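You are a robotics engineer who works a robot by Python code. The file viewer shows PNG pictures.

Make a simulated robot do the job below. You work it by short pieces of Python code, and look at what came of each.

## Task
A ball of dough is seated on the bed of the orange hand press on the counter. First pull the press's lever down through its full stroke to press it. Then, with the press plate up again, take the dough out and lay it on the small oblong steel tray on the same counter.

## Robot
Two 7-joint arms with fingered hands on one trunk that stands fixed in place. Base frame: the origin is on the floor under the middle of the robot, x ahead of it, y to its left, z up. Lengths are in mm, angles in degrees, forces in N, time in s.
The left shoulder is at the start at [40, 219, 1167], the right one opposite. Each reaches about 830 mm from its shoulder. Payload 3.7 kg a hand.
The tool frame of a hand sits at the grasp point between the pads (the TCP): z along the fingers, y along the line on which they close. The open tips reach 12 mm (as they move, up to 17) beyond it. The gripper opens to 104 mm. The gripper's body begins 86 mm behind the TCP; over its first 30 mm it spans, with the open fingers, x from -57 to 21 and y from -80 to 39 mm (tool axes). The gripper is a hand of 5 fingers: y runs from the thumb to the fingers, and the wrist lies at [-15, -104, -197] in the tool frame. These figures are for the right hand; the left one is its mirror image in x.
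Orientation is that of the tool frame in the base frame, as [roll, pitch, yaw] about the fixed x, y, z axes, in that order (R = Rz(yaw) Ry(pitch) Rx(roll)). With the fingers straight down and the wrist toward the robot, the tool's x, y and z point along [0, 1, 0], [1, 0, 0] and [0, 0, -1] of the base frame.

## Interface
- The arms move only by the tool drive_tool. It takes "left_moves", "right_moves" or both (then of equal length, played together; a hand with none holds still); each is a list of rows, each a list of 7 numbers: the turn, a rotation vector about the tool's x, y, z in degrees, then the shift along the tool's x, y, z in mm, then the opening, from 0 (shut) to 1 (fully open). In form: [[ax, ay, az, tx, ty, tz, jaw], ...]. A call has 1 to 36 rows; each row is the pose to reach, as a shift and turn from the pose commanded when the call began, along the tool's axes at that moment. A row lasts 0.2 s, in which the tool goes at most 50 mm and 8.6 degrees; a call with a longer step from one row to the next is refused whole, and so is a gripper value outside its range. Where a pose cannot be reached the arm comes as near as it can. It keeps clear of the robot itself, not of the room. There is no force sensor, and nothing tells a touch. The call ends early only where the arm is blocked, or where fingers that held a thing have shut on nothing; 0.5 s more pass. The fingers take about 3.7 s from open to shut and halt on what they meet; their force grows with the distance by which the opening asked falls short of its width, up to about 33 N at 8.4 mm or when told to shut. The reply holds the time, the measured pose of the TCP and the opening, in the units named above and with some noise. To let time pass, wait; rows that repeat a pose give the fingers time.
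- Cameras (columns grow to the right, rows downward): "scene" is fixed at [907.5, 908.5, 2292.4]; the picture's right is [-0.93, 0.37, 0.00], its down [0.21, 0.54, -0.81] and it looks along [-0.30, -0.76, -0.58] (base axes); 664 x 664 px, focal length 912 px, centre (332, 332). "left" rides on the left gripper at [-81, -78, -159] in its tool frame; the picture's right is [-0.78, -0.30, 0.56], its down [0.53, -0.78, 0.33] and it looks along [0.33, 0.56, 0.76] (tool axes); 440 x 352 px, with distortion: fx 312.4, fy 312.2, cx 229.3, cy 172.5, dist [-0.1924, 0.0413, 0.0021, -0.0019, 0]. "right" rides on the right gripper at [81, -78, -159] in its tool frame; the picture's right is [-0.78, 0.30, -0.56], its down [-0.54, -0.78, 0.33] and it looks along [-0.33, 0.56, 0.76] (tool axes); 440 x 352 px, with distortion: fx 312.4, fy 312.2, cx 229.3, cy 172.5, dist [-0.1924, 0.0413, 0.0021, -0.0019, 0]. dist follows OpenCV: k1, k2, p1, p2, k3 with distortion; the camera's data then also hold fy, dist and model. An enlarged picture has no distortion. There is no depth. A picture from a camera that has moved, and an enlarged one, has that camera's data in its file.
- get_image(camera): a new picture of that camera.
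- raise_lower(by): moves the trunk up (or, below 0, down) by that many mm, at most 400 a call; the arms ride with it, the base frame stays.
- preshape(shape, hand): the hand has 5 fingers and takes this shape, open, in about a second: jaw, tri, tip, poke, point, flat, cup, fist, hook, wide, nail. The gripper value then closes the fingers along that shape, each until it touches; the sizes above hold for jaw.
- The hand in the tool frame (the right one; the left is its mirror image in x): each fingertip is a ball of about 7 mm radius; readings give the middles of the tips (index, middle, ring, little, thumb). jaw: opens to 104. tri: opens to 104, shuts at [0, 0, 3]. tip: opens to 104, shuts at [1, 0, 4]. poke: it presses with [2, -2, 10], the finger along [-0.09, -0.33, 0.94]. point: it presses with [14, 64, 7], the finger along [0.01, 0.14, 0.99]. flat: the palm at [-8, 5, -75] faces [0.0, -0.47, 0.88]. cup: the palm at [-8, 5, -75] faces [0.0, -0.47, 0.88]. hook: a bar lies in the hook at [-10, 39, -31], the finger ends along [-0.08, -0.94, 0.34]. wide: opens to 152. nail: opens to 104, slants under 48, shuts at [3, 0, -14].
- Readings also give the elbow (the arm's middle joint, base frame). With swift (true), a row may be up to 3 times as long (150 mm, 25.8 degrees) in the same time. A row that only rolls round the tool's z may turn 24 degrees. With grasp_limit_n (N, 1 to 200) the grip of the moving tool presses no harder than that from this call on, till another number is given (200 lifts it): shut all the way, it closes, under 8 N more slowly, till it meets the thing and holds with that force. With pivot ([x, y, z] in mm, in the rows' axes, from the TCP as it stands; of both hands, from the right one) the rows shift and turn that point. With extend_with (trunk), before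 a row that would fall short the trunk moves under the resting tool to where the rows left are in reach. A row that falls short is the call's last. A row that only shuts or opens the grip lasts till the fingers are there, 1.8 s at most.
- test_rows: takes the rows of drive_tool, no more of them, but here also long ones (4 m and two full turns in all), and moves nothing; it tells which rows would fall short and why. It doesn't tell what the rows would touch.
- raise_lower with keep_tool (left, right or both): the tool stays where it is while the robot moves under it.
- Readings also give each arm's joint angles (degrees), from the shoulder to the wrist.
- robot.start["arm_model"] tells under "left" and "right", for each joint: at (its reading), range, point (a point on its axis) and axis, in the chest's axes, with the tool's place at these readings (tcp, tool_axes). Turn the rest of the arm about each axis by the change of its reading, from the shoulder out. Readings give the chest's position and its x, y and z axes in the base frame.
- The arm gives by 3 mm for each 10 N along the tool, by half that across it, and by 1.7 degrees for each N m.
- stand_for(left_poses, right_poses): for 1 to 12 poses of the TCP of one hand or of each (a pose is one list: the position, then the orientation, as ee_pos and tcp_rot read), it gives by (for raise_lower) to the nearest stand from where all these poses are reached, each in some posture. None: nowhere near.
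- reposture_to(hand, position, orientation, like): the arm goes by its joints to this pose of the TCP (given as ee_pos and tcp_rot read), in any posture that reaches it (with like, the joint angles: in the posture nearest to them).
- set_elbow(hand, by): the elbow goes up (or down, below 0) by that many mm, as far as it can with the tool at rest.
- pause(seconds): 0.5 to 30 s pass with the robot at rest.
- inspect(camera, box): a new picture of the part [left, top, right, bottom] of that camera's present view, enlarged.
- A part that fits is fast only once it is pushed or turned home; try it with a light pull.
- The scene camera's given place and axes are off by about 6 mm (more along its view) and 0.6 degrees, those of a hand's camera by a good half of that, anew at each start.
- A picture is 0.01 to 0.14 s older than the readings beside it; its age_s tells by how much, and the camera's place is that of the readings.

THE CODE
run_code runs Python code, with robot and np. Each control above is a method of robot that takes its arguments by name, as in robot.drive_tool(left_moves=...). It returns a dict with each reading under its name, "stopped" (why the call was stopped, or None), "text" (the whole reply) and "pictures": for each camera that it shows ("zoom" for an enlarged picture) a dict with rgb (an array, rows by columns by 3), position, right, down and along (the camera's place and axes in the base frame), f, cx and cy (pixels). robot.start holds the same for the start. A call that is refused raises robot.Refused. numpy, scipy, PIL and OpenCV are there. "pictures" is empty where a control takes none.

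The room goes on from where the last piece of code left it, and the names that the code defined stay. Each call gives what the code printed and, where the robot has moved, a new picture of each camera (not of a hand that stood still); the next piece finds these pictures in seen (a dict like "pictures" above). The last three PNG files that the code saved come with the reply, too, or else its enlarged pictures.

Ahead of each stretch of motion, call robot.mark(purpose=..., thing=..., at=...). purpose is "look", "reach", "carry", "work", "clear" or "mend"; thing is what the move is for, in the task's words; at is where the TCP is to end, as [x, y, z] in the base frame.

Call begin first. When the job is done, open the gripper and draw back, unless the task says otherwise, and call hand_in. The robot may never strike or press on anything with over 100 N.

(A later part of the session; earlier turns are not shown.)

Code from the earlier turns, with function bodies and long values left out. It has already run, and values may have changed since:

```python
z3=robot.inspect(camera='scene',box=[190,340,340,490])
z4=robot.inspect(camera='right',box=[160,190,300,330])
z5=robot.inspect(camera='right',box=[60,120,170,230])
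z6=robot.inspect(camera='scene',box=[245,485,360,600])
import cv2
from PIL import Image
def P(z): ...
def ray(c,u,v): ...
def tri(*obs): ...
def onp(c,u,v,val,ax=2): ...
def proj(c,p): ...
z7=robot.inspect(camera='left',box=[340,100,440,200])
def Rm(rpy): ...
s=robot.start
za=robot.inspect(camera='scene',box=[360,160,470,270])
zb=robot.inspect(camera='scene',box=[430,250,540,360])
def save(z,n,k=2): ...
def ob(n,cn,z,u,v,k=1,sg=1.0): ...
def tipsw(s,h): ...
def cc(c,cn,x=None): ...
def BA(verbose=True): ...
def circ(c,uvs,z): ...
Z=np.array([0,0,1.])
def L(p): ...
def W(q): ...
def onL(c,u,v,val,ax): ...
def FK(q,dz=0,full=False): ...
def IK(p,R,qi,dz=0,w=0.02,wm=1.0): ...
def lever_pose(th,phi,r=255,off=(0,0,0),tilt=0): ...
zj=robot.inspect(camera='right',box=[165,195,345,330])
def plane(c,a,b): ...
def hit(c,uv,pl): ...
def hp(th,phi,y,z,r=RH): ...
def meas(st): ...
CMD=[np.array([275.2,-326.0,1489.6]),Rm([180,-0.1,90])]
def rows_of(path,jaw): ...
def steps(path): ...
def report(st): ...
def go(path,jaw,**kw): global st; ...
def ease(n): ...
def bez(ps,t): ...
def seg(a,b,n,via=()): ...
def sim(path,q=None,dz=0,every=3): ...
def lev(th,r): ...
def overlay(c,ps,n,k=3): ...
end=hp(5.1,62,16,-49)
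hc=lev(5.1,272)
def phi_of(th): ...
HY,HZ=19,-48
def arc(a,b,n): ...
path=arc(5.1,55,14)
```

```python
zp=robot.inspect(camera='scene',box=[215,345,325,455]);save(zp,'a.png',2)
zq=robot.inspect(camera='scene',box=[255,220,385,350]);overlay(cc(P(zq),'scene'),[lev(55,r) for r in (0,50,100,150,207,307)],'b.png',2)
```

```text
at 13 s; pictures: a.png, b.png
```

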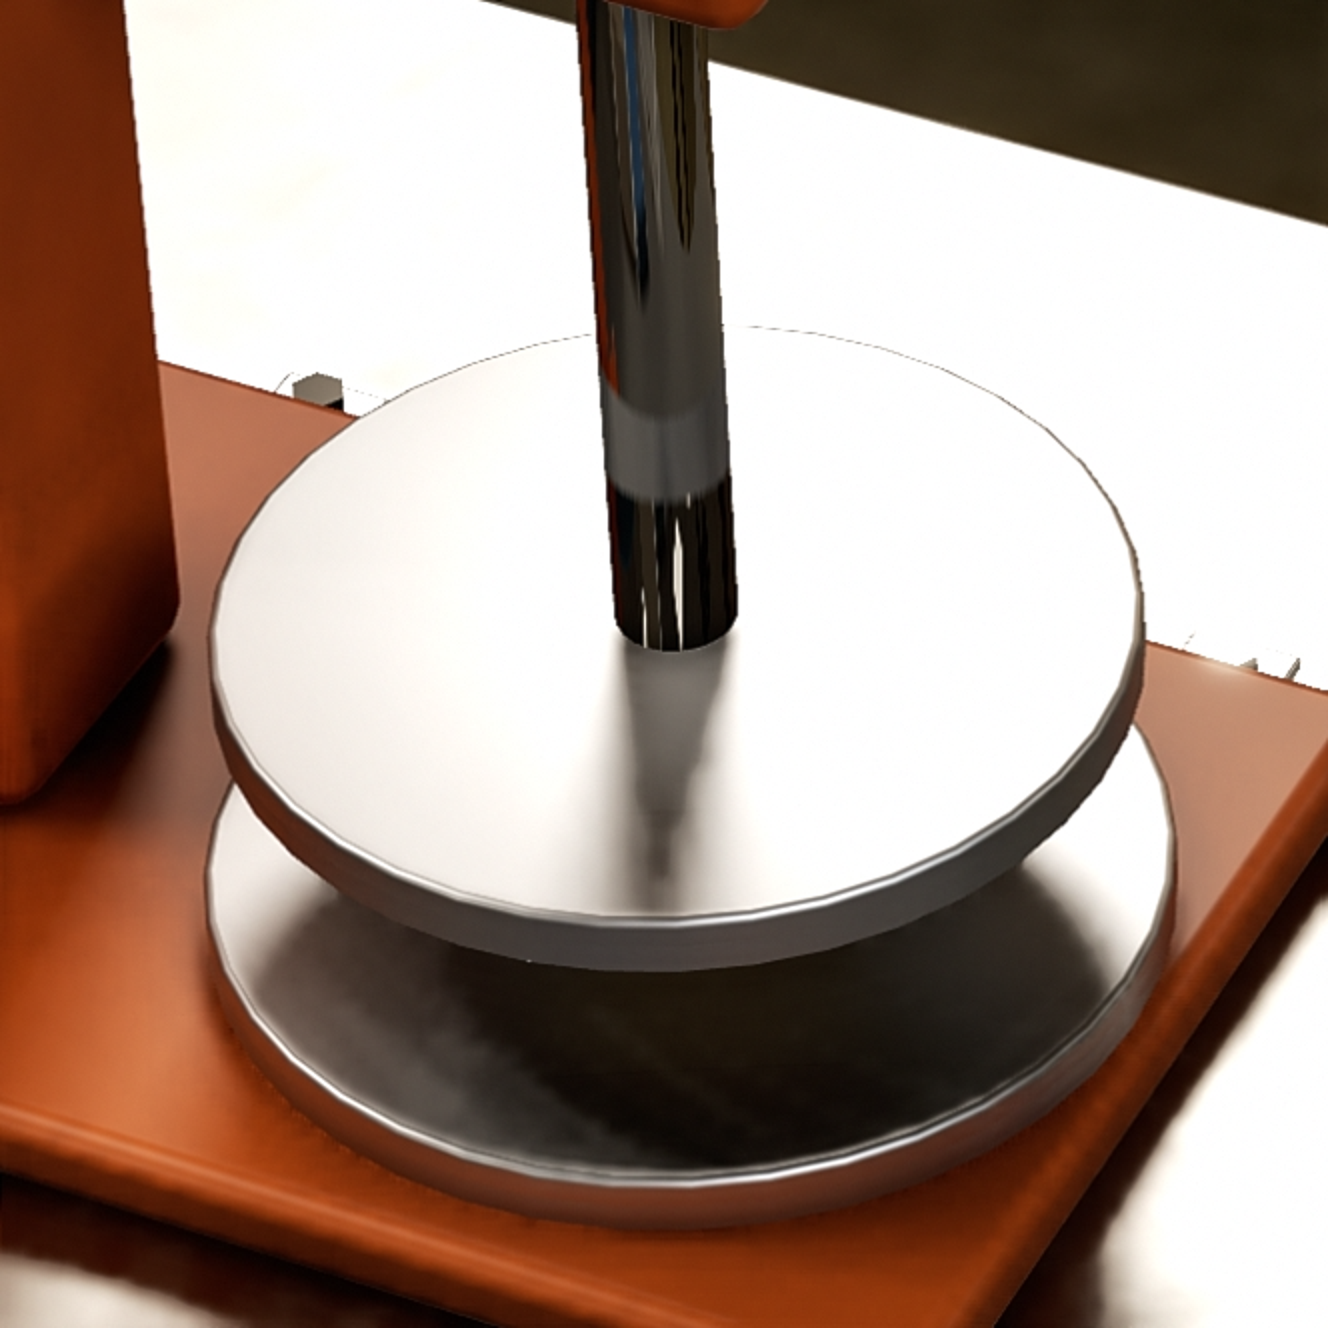

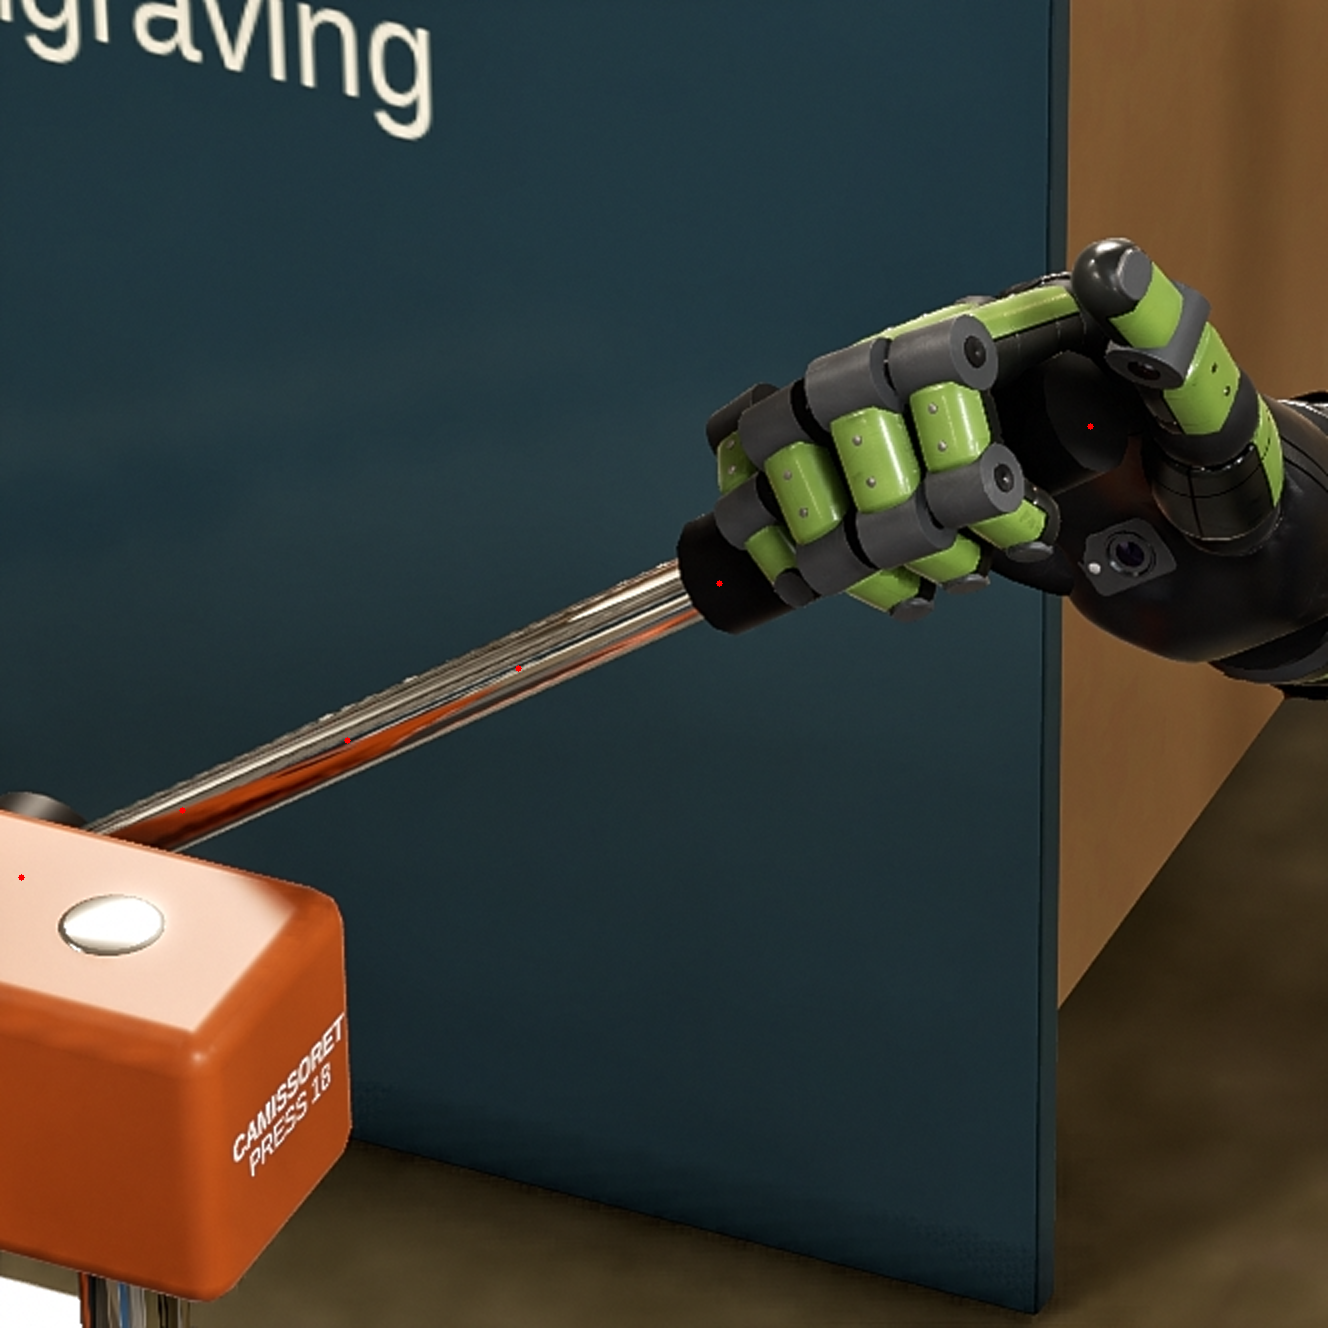

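```python
cp=cc(P(zp),'scene');T=cv2.cvtColor(cp['rgb'],cv2.COLOR_RGB2GRAY)[290:345,295:385]
def plate_z():
    z=robot.inspect(camera='scene',box=[215,345,325,455]);g=cv2.cvtColor(P(z)['rgb'],cv2.COLOR_RGB2GRAY)
    m=cv2.matchTemplate(g,T,cv2.TM_CCOEFF_NORMED);_,sco,_,(u,v)=cv2.minMaxLoc(m)
    a,b,c_=m[v-1:v+2,u];v=v+0.5*(a-c_)/(a-2*b+c_)
    zs=np.arange(880,1030,.05);vs=proj(cp,np.array([W([0,-3,h]) for h in zs]))[:,1]
    h=zs[np.argmin(abs(vs-(v-290+306)))];print('plate top z %.2f'%h,'score %.2f'%sco);return z
plate_z()
path=arc(55,73,7);robot.mark(purpose='work',thing="the press's lever",at=path[-1][0].round().tolist())
go(path,0.55);z=plate_z()
zq=robot.inspect(camera='scene',box=[255,240,385,370])
```

```text
plate top z 946.80 score 1.00
stopped None t 15.2 L [ 229.2   10.4 1206.9] err(tool) [ 3.3  5.3 -0.3] rot [ 0.4  0.4 -0.6]
open 22.7 tips [[7.7, 9.5, -33.9], [-10.3, 9.1, -32.4], [-27.0, 6.2, -35.5], [-45.3, 17.3, -32.9], [50.4, 46.4, -42.3]] 
q [20.8, 40.1, 72.1, 95.3, 116.4, -96.3, -15.5] elbow [387.6  91.7 953.1] chest [-0.1, -1.6, 1167.2]
plate top z 925.15 score 0.98
at 15 s; pictures: scene, right, 038_zoom.png, 040_zoom.png, 041_zoom.png
```

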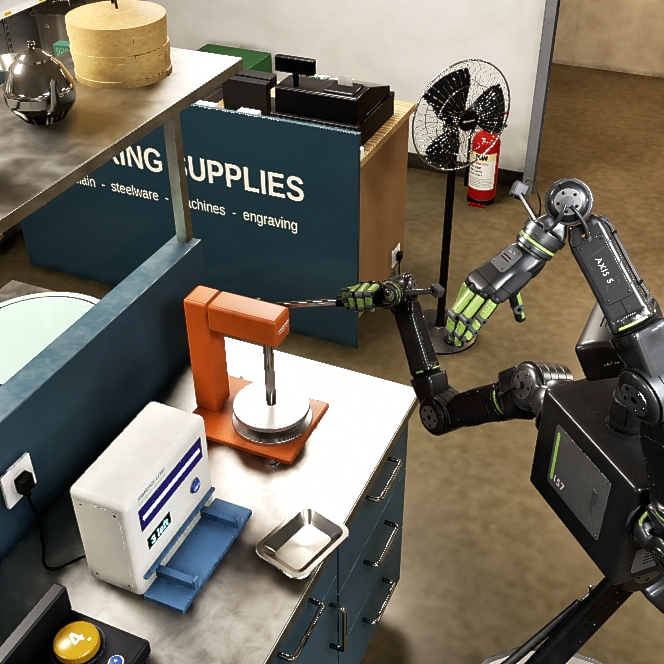

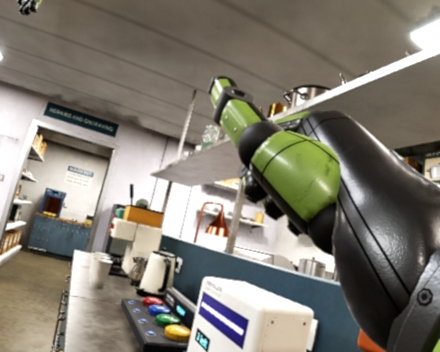

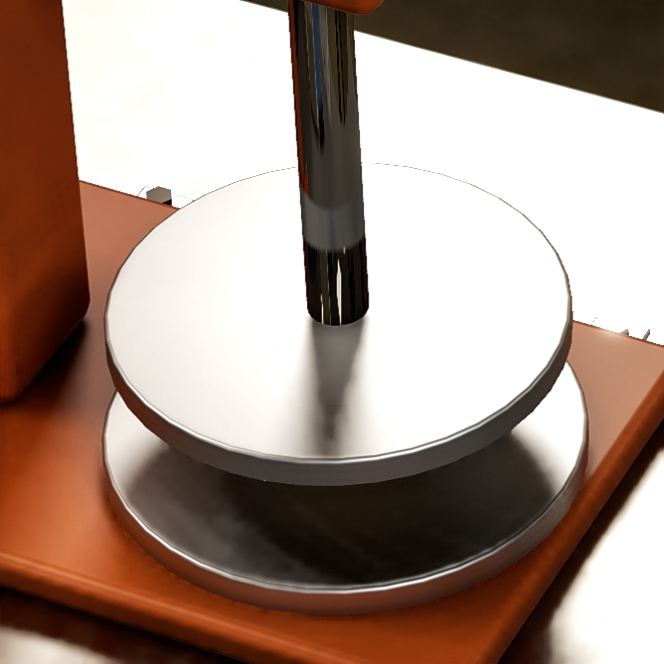

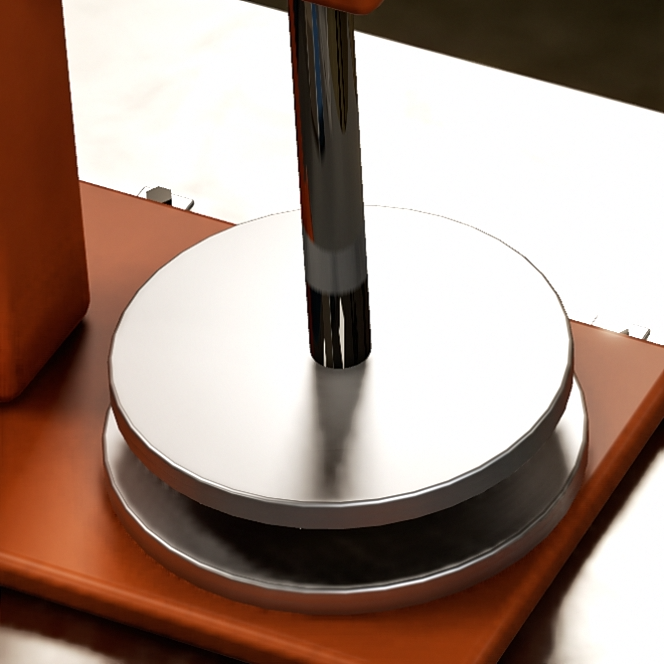

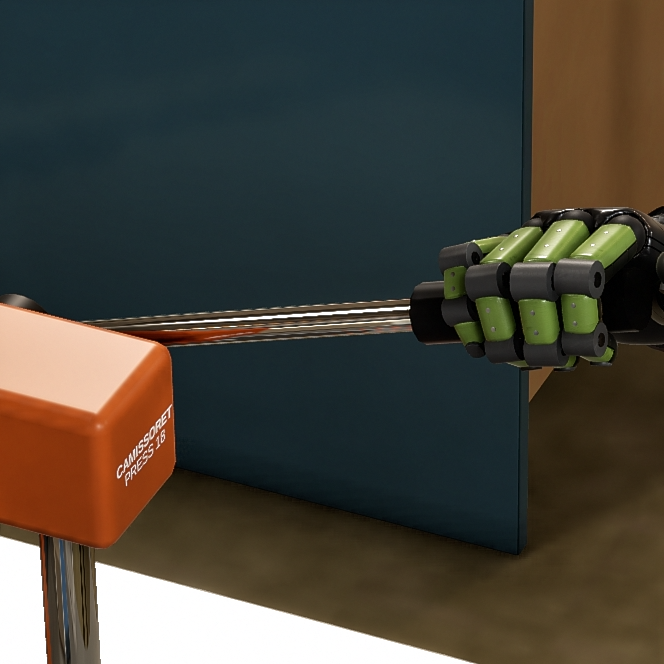

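```python
def plate_h():
    z=robot.inspect(camera='scene',box=[215,345,325,455]);g=cv2.cvtColor(P(z)['rgb'],cv2.COLOR_RGB2GRAY)
    m=cv2.matchTemplate(g,T,cv2.TM_CCOEFF_NORMED);_,sco,_,(u,v)=cv2.minMaxLoc(m)
    a,b,c_=m[v-1:v+2,u];v=v+0.5*(a-c_)/(a-2*b+c_)
    zs=np.arange(880,1030,.05);vs=proj(cp,W([0,-3,0])+zs[:,None]*Z)[:,1]
    return zs[np.argmin(abs(vs-(v-290+306)))]
PH=phi_of(73);th=73;h=925.15;log=[]
while th<92:
    th+=1.5
    pth=[hp(th,PH,HY,HZ)]
    st=robot.drive_tool(right_moves=rows_of(pth,0.55));CMD[:]=pth[-1]
    e=CMD[1].T@(meas(st)[0]-CMD[0]);h2=plate_h()
    print(th,'plate %.2f d %.2f'%(h2,h-h2),e,st['stopped'],st['right_opening'],st['right_fingertips'][3])
    d=h-h2;h=h2
    if st['stopped'] or d<1.0 or e[1]>10:break
report(st)
zq=robot.inspect(camera='scene',box=[255,260,385,390])
```

```text
74.5 plate 923.30 d 1.85 [4.5 5.6 0.1] None 22.7 [-45.3, 17.3, -32.9]
76.0 plate 921.90 d 1.40 [4.4 5.4 0.3] None 22.7 [-45.3, 17.3, -32.9]
77.5 plate 920.15 d 1.75 [ 4.7  4.4 -0.9] None 22.7 [-45.3, 17.3, -32.9]
79.0 plate 917.95 d 2.20 [ 4.2  6.1 -1.8] None 22.7 [-45.3, 17.3, -32.9]
80.5 plate 916.30 d 1.65 [4.5 5.8 0.4] None 22.7 [-45.3, 17.3, -32.9]
82.0 plate 914.80 d 1.50 [4.5 6.5 0.4] None 22.7 [-45.3, 17.3, -32.9]
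83.5 plate 914.30 d 0.50 [ 4.9  9.6 -1.1] None 22.8 [-45.1, 18.3, -33.5]
stopped None t 19.4 L [ 236.2    9.9 1159.3] err(tool) [ 4.9  9.6 -1.1] rot [ 1.   0.6 -0.7]
open 22.8 tips [[7.1, 11.8, -33.2], [-10.3, 9.1, -32.4], [-27.0, 6.2, -35.5], [-45.1, 18.3, -33.5], [50.4, 46.4, -42.3]] 
q [16.3, 36.6, 73.3, 93.0, 120.8, -100.1, -31.6] elbow [409.9  91.4 935.8] chest [-1.0, -2.0, 1166.1]
at 19 s; pictures: scene, right, 054_zoom.png, 056_zoom.png, 057_zoom.png
```

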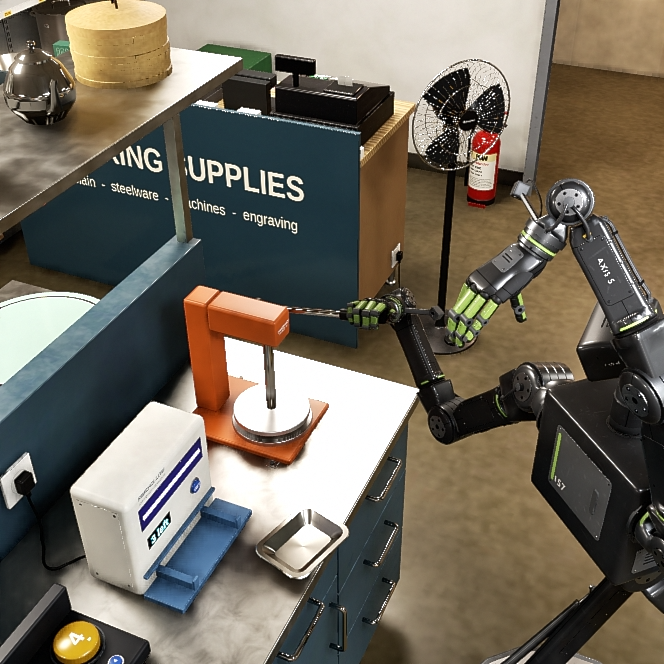

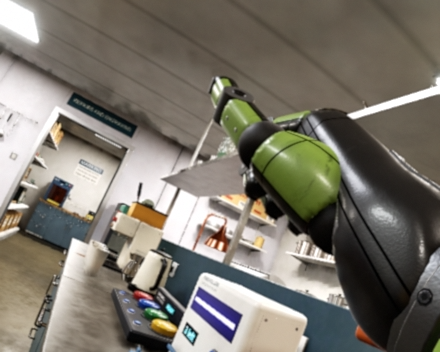

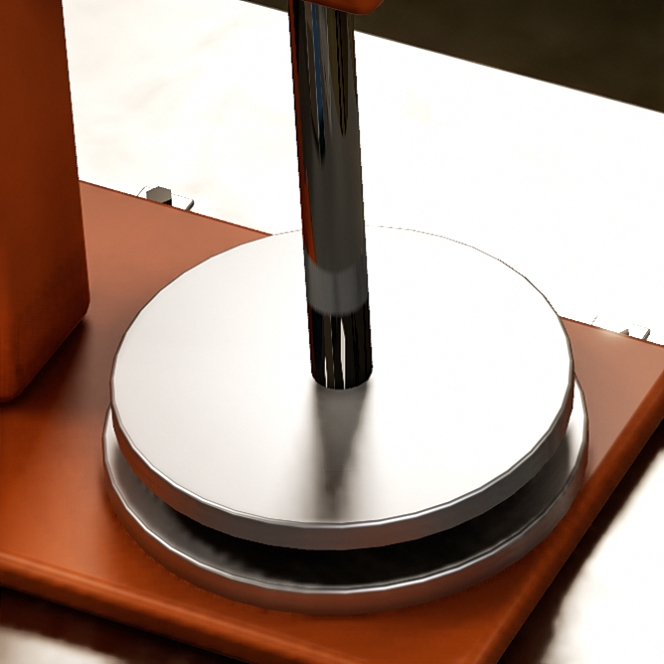

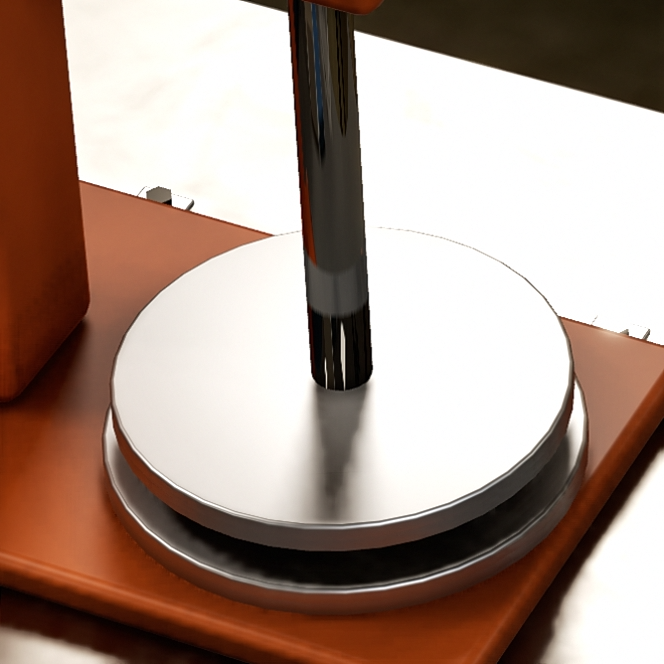

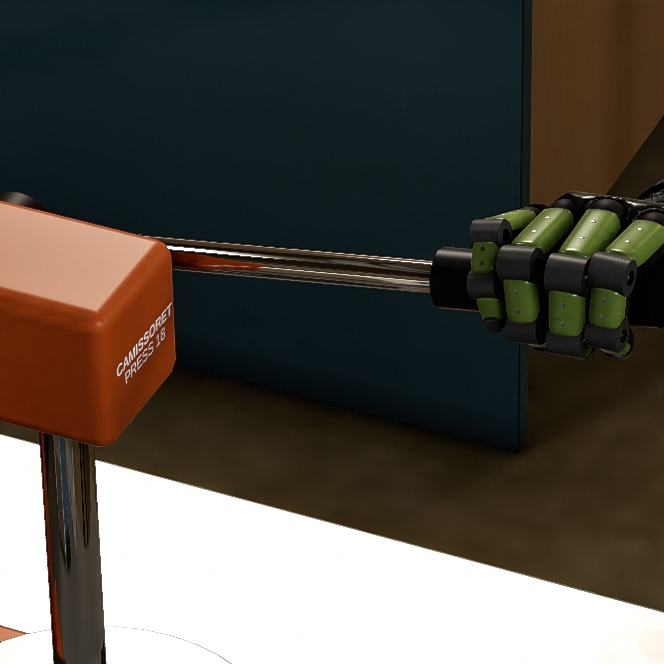

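```python
g0=cv2.cvtColor(P(zq)['rgb'],cv2.COLOR_RGB2GRAY).astype(np.float32)
th=84.0;go([hp(th,PH,HY,HZ)],0.55);print(plate_h())
zq2=robot.inspect(camera='scene',box=[255,260,385,390]);g1=cv2.cvtColor(P(zq2)['rgb'],cv2.COLOR_RGB2GRAY).astype(np.float32)
m=cv2.matchTemplate(g1[220:330,360:460],g0[235:315,365:455],cv2.TM_CCOEFF_NORMED);_,sco,_,(u,v)=cv2.minMaxLoc(m);a,b,c_=m[v-1:v+2,u]
print('lever shift px',u-5,v-15+0.5*(a-c_)/(a-2*b+c_),'(0.5 deg would be about 3.3 px)')
```

```text
stopped None t 19.9 L [ 235.1   10.6 1159.9] err(tool) [ 4.  12.5 -2.6] rot [ 1.4  0.3 -0.5]
open 22.7 tips [[7.9, 12.3, -32.9], [-9.7, 9.8, -33.4], [-27.0, 6.2, -35.5], [-46.0, 18.0, -32.4], [50.4, 46.4, -42.3]] 
q [16.2, 36.8, 73.4, 92.7, 120.7, -100.4, -32.1] elbow [409.   92.7 933.9] chest [-0.9, -1.5, 1166.2]
914.2999999999688
lever shift px 0 0.00018864889 (0.5 deg would be about 3.3 px)
at 20 s; pictures: scene, 060_zoom.png, 061_zoom.png
```

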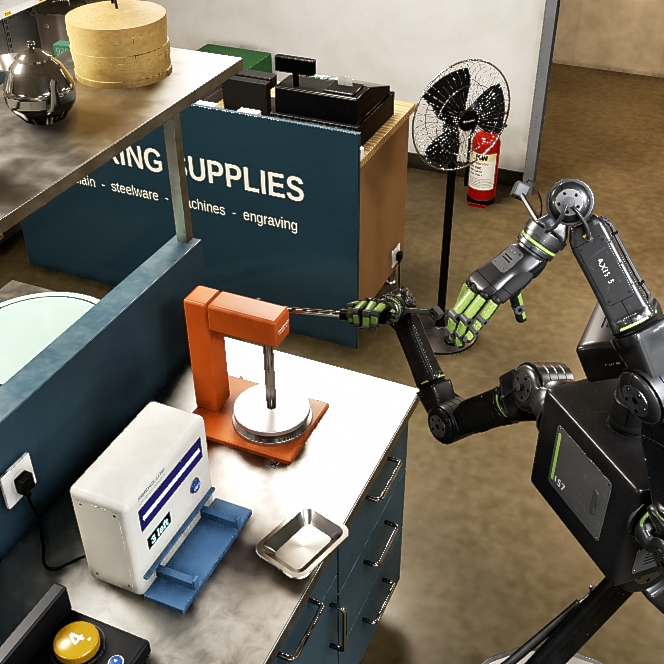

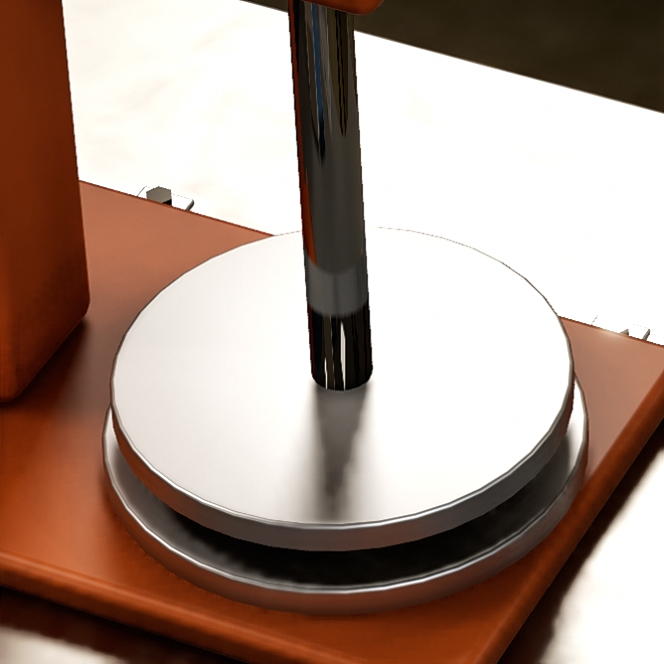

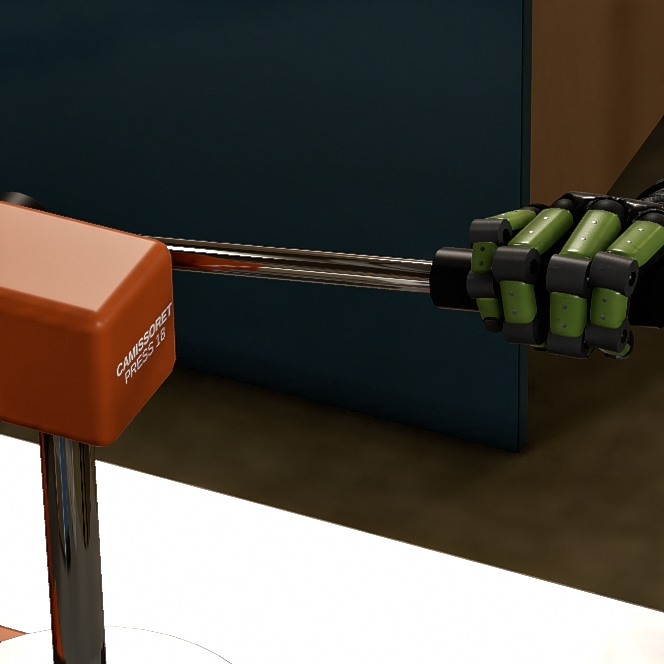

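```python
path=[hp(84+(5.4-84)*t,PH+(62-PH)*t,HY,HZ) for t in ease(20)];print(steps(path))
robot.mark(purpose='work',thing="the press's lever",at=path[-1][0].round().tolist())
go(path,0.55);print(plate_h())
zl=robot.inspect(camera='scene',box=[210,140,330,260])
zd1=robot.inspect(camera='scene',box=[217,360,327,470]);save(zd1,'a.png');save(zl,'b.png',1)
```

```text
(np.float64(26.533966861677335), np.float64(5.610815750926209))
stopped None t 24.5 L [ -30.9   -2.8 1432. ] err(tool) [ 2.2 -1.4  3.8] rot [ 0.5  0.2 -0.3]
open 21.7 tips [[7.9, 8.8, -33.7], [-9.7, 9.8, -33.4], [-27.2, 6.0, -36.6], [-45.7, 15.5, -33.5], [51.6, 47.6, -42.3]] 
q [10.8, 101.6, 20.5, 70.3, 88.6, -28.1, 89.2] elbow [ 381.8  216.1 1240.2] chest [0.8, -3.0, 1166.0]
1005.9999999998854
at 24 s; pictures: scene, right, a.png, b.png
```

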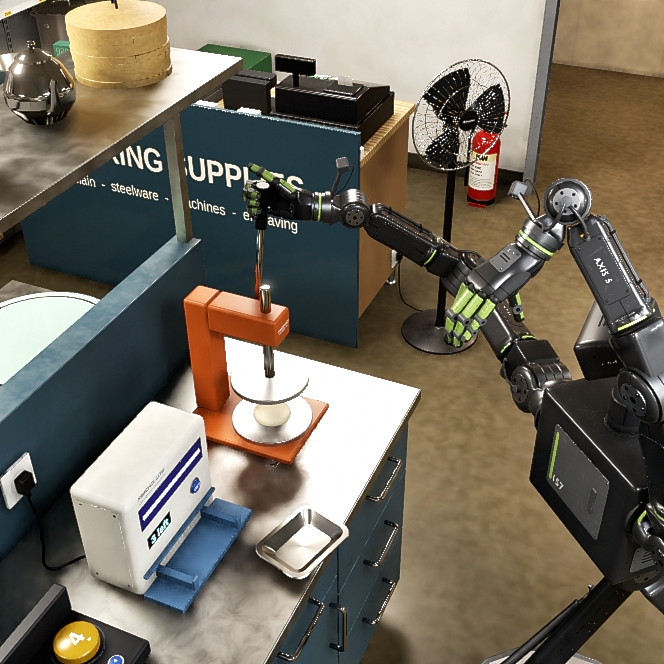

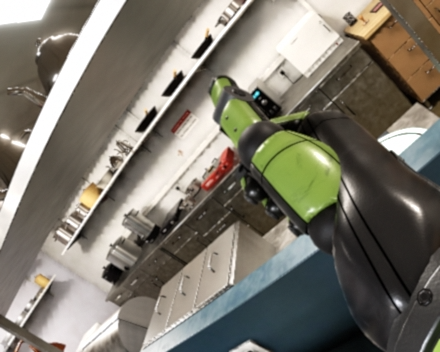

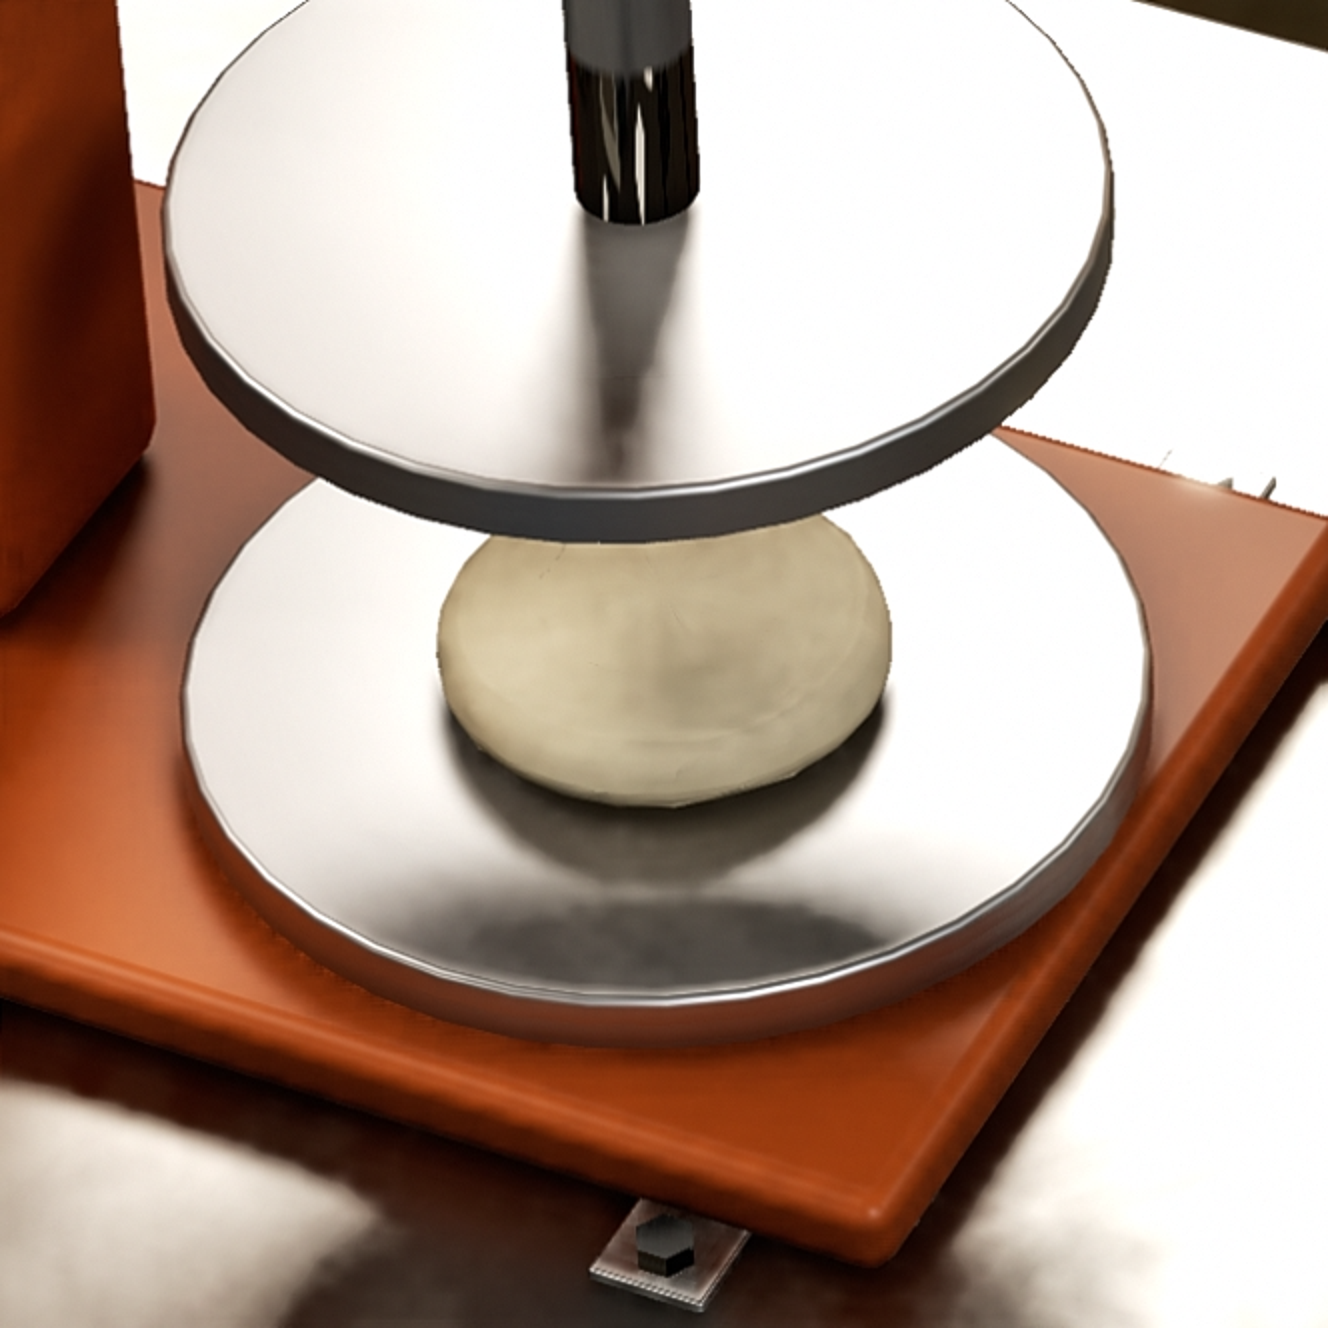

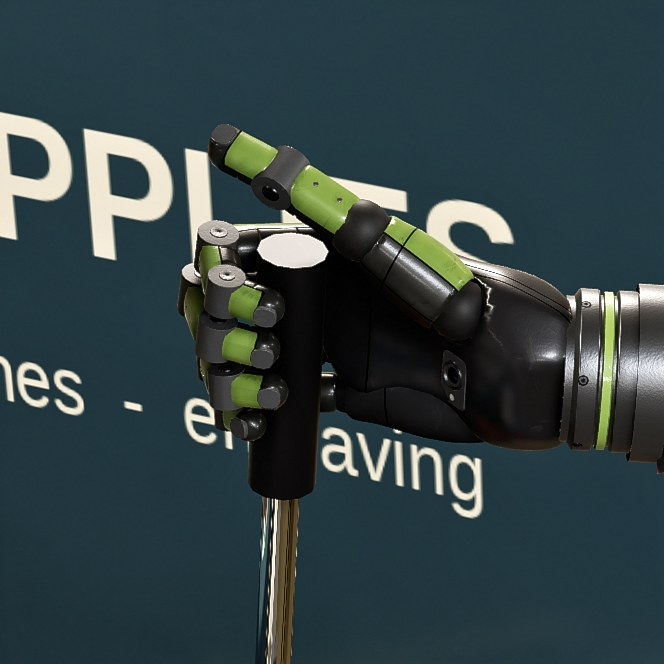

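```python
cd=cc(P(zd1),'scene');c3=cc(P(z3),'scene');c4=cc(P(z4),'right');cj=cc(P(zj),'right')
def circL(c,uvs,z,k=1):
    x,e=circ(c,[(u/k,v/k) for u,v in uvs],z);return L([x[0],x[1],z]),round(x[2],1),round(e,1)
bedp=[(183,700),(1151,660),(670,1003),(300,910),(1030,890),(245,542),(1100,520),(430,967),(900,962)]
bedj=[(183,490),(230,335),(370,266),(225,650),(400,744),(300,718)]
for z in (880,884,888):print('bed',circL(cd,bedp,z,2),circL(cj,bedj,z,3))
dp=[(438,650),(892,640),(660,807),(510,772),(800,772),(480,548),(850,540),(460,720),(870,715)]
print('dough',circL(cd,dp,893,2))
c6=cc(P(z6),'scene');c5=cc(P(z5),'right');c7=cc(P(z7),'left')
print('floor scene',[L(onp(c6,*uv,857))[:2].round().tolist() for uv in[(365,228),(495,310),(303,487),(175,398),(260,310),(405,405),(430,262),(235,452)]])
print('floor right',[L(onp(c5,*uv,857))[:2].round().tolist() for uv in[(246,250),(168,247),(170,133),(245,139),(248,195),(165,190),(207,253),(207,132)]])
for z in (880,885,890):
    print(z,'rim scene',[L(onp(c6,*uv,z))[:2].round().tolist() for uv in[(200,228),(475,405),(490,173),(165,467),(310,130),(80,332),(590,290),(355,520)]])
    print(z,'rim right',[L(onp(c5,*uv,z))[:2].round().tolist() for uv in[(291,190),(128,180),(208,282),(210,91)]])
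    print(z,'inner scene',[L(onp(c6,*uv,z))[:2].round().tolist() for uv in[(220,243),(445,392),(470,193),(195,450)]])
ca=cc(P(za),'scene');R=Rm(s['right_tcp_rot']);p=np.array(s['right_ee_pos'])
for n,uv,x in(('i pip',(238,428),21),('i dip',(203,504),18),('i mcp',(277,280),14),('m pip',(147,394),1),('m dip',(137,484),0),('m mcp',(232,235),-8),('t ip',(531,408),11),('t mcp',(492,315),4),('t cmc',(475,190),10)):
    print(n,(hit(ca,uv,(p+R[:,0]*x,R[:,0]))-p)@R)
cb=cc(P(zb),'scene');R=Rm(s['left_tcp_rot']);p=np.array(s['left_ee_pos'])
for n,uv,x in(('l pip',(324,436),53),('l dip',(277,497),51),('l mcp',(393,300),46),('r pip',(229,438),37),('r dip',(188,531),36),('r mcp',(315,283),28),('m pip',(158,412),18),('m mcp',(250,235),8)):
    print(n,(hit(cb,uv,(p+R[:,0]*x,R[:,0]))-p)@R)
```

```text
bed (array([ -1.7,   3.6, 880. ]), np.float64(94.7), np.float64(1.5)) (array([ -1. ,  -3.4, 880. ]), np.float64(94.6), np.float64(0.9))
bed (array([  0.6,  -0.5, 884. ]), np.float64(94.4), np.float64(1.5)) (array([  1.5,  -3.9, 884. ]), np.float64(94.1), np.float64(0.9))
bed (array([  2.8,  -4.5, 888. ]), np.float64(94.1), np.float64(1.5)) (array([  4. ,  -4.3, 888. ]), np.float64(93.6), np.float64(0.9))
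dough (array([  1. ,  -2.2, 893. ]), np.float64(45.7), np.float64(2.1))
floor scene [[210.0, -250.0], [269.0, -267.0], [241.0, -365.0], [183.0, -348.0], [192.0, -300.0], [258.0, -319.0], [238.0, -256.0], [212.0, -361.0]]
floor right [[209.0, -251.0], [269.0, -267.0], [243.0, -365.0], [182.0, -350.0], [194.0, -298.0], [259.0, -316.0], [241.0, -255.0], [213.0, -361.0]]
880 rim scene [[166.0, -293.0], [288.0, -327.0], [250.0, -228.0], [203.0, -393.0], [181.0, -235.0], [149.0, -352.0], [304.0, -264.0], [272.0, -388.0]]
880 rim right [[164.0, -290.0], [291.0, -322.0], [253.0, -227.0], [208.0, -390.0]]
880 inner scene [[175.0, -296.0], [276.0, -326.0], [247.0, -239.0], [209.0, -383.0]]
885 rim scene [[168.0, -297.0], [290.0, -331.0], [251.0, -232.0], [205.0, -397.0], [183.0, -239.0], [151.0, -356.0], [306.0, -268.0], [273.0, -391.0]]
885 rim right [[166.0, -289.0], [292.0, -321.0], [254.0, -226.0], [210.0, -388.0]]
885 inner scene [[178.0, -300.0], [278.0, -330.0], [249.0, -243.0], [211.0, -386.0]]
890 rim scene [[170.0, -301.0], [292.0, -334.0], [253.0, -236.0], [207.0, -401.0], [186.0, -243.0], [153.0, -360.0], [308.0, -272.0], [275.0, -395.0]]
890 rim right [[168.0, -287.0], [293.0, -319.0], [256.0, -225.0], [212.0, -386.0]]
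890 inner scene [[180.0, -304.0], [280.0, -333.0], [251.0, -247.0], [213.0, -390.0]]
i pip [ 21.   46.  -38.8]
i dip [ 18.   54.6 -14.5]
i mcp [ 14.   32.4 -79.3]
m pip [  1.   65.2 -43.4]
m dip [  0.   67.1 -14.1]
m mcp [ -8.   36.2 -83.4]
t ip [ 11.  -52.4 -19.4]
t mcp [  4.  -41.4 -48.4]
t cmc [ 10.  -30.  -93.2]
l pip [ 53.   39.8 -50.9]
l dip [ 51.   49.8 -34.4]
l mcp [ 46.   20.5 -80.5]
r pip [ 37.   56.  -44.1]
r dip [ 36.   64.4 -18.1]
r mcp [ 28.   31.  -76.9]
m pip [ 18.   65.  -41.7]
m mcp [  8.   38.  -80.1]
at 24 s; pictures: none, as the robot has not moved
```

```python
def chain(ps,n=4):
    ps=np.array(ps,float);return [a+(b-a)*t for a,b in zip(ps,ps[1:]) for t in np.arange(n)/n]+[ps[-1]]
def hand(op=104):
    d=(104-op)/2
    H={}
    H['index']=chain([(14,32,-79,10),(12,46-.55*d,-39,10),(9,54.6-.85*d,-14.5,9),(6,59-d,3,7.5)])
    H['middle']=chain([(-8,37,-82,10),(-9,65-.55*d,-42.5+.2*d,10),(-10,67-.85*d,-14,9),(-11,59-d,4,7.5)])
    H['ring']=chain([(-28,31,-77,10),(-28,56-.55*d,-44+.2*d,10),(-28,64-.85*d,-18,9),(-28,60-d,0,7.5)])
    H['little']=chain([(-46,20.5,-80.5,9),(-45,40-.55*d,-51+.1*d,9),(-44,50-.8*d,-34+.15*d,8.5),(-43,57-d,-19+.2*d,7)])
    H['thumb']=chain([(10,-30,-93,12),(7,-36+.25*d,-71,15),(4,-41+.5*d,-48,11),(2,-52+.8*d,-19,10),(0,-60+d,2,8)])
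    H['palm']=chain([(12,27,-83,11),(10,0,-100,13),(6,-25,-118,15),(-4,-50,-134,19)])+chain([(-10,28,-87,12),(-10,0,-105,16),(-12,-28,-121,21),(-14,-55,-132,27)])+chain([(-46,14,-85,10),(-44,-10,-100,13),(-36,-35,-116,15),(-26,-55,-130,18)])+chain([(-28,24,-84,12),(-28,-10,-105,15)])+chain([(-10,-45,-105,20),(-14,-58,-120,22)])
    H['wrist']=chain([(-14.5,-65,-145,31),(-14.5,-78,-162,33),(-14.5,-104.5,-197,40)])
    H['cam']=chain([(86,-86,-170,22),(50,-84,-168,10),(20,-80,-165,10)])
    return {k:np.array(v) for k,v in H.items()}
def draw(c,p,R,keys,n,mir=1,k=2,op=104):
    im=cv2.resize(c['rgb'],None,fx=k,fy=k,interpolation=cv2.INTER_CUBIC);m=np.zeros(im.shape[:2],np.uint8)
    for key in keys:
        for x,y,z_,r in hand(op)[key]:
            w=p+R@[mir*x,y,z_];u=proj(c,w)*k;cv2.circle(m,tuple(int(a) for a in u),int(k*r*c['f']/((w-c['position'])@c['along'])),255,-1)
    cs,_=cv2.findContours(m,cv2.RETR_LIST,cv2.CHAIN_APPROX_NONE);cv2.drawContours(im,cs,-1,(255,0,0),1);Image.fromarray(im).save(n)
draw(ca,np.array(s['right_ee_pos']),Rm(s['right_tcp_rot']),hand().keys(),'a.png',k=1)
draw(cb,np.array(s['left_ee_pos']),Rm(s['left_tcp_rot']),hand().keys(),'b.png',-1,k=1)
zm=robot.inspect(camera='scene',box=[235,125,395,285])
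draw(cc(P(zm),'scene'),*meas(st),['palm','wrist','cam'],'c.png')
```

```text
at 24 s; pictures: a.png, b.png, c.png
```

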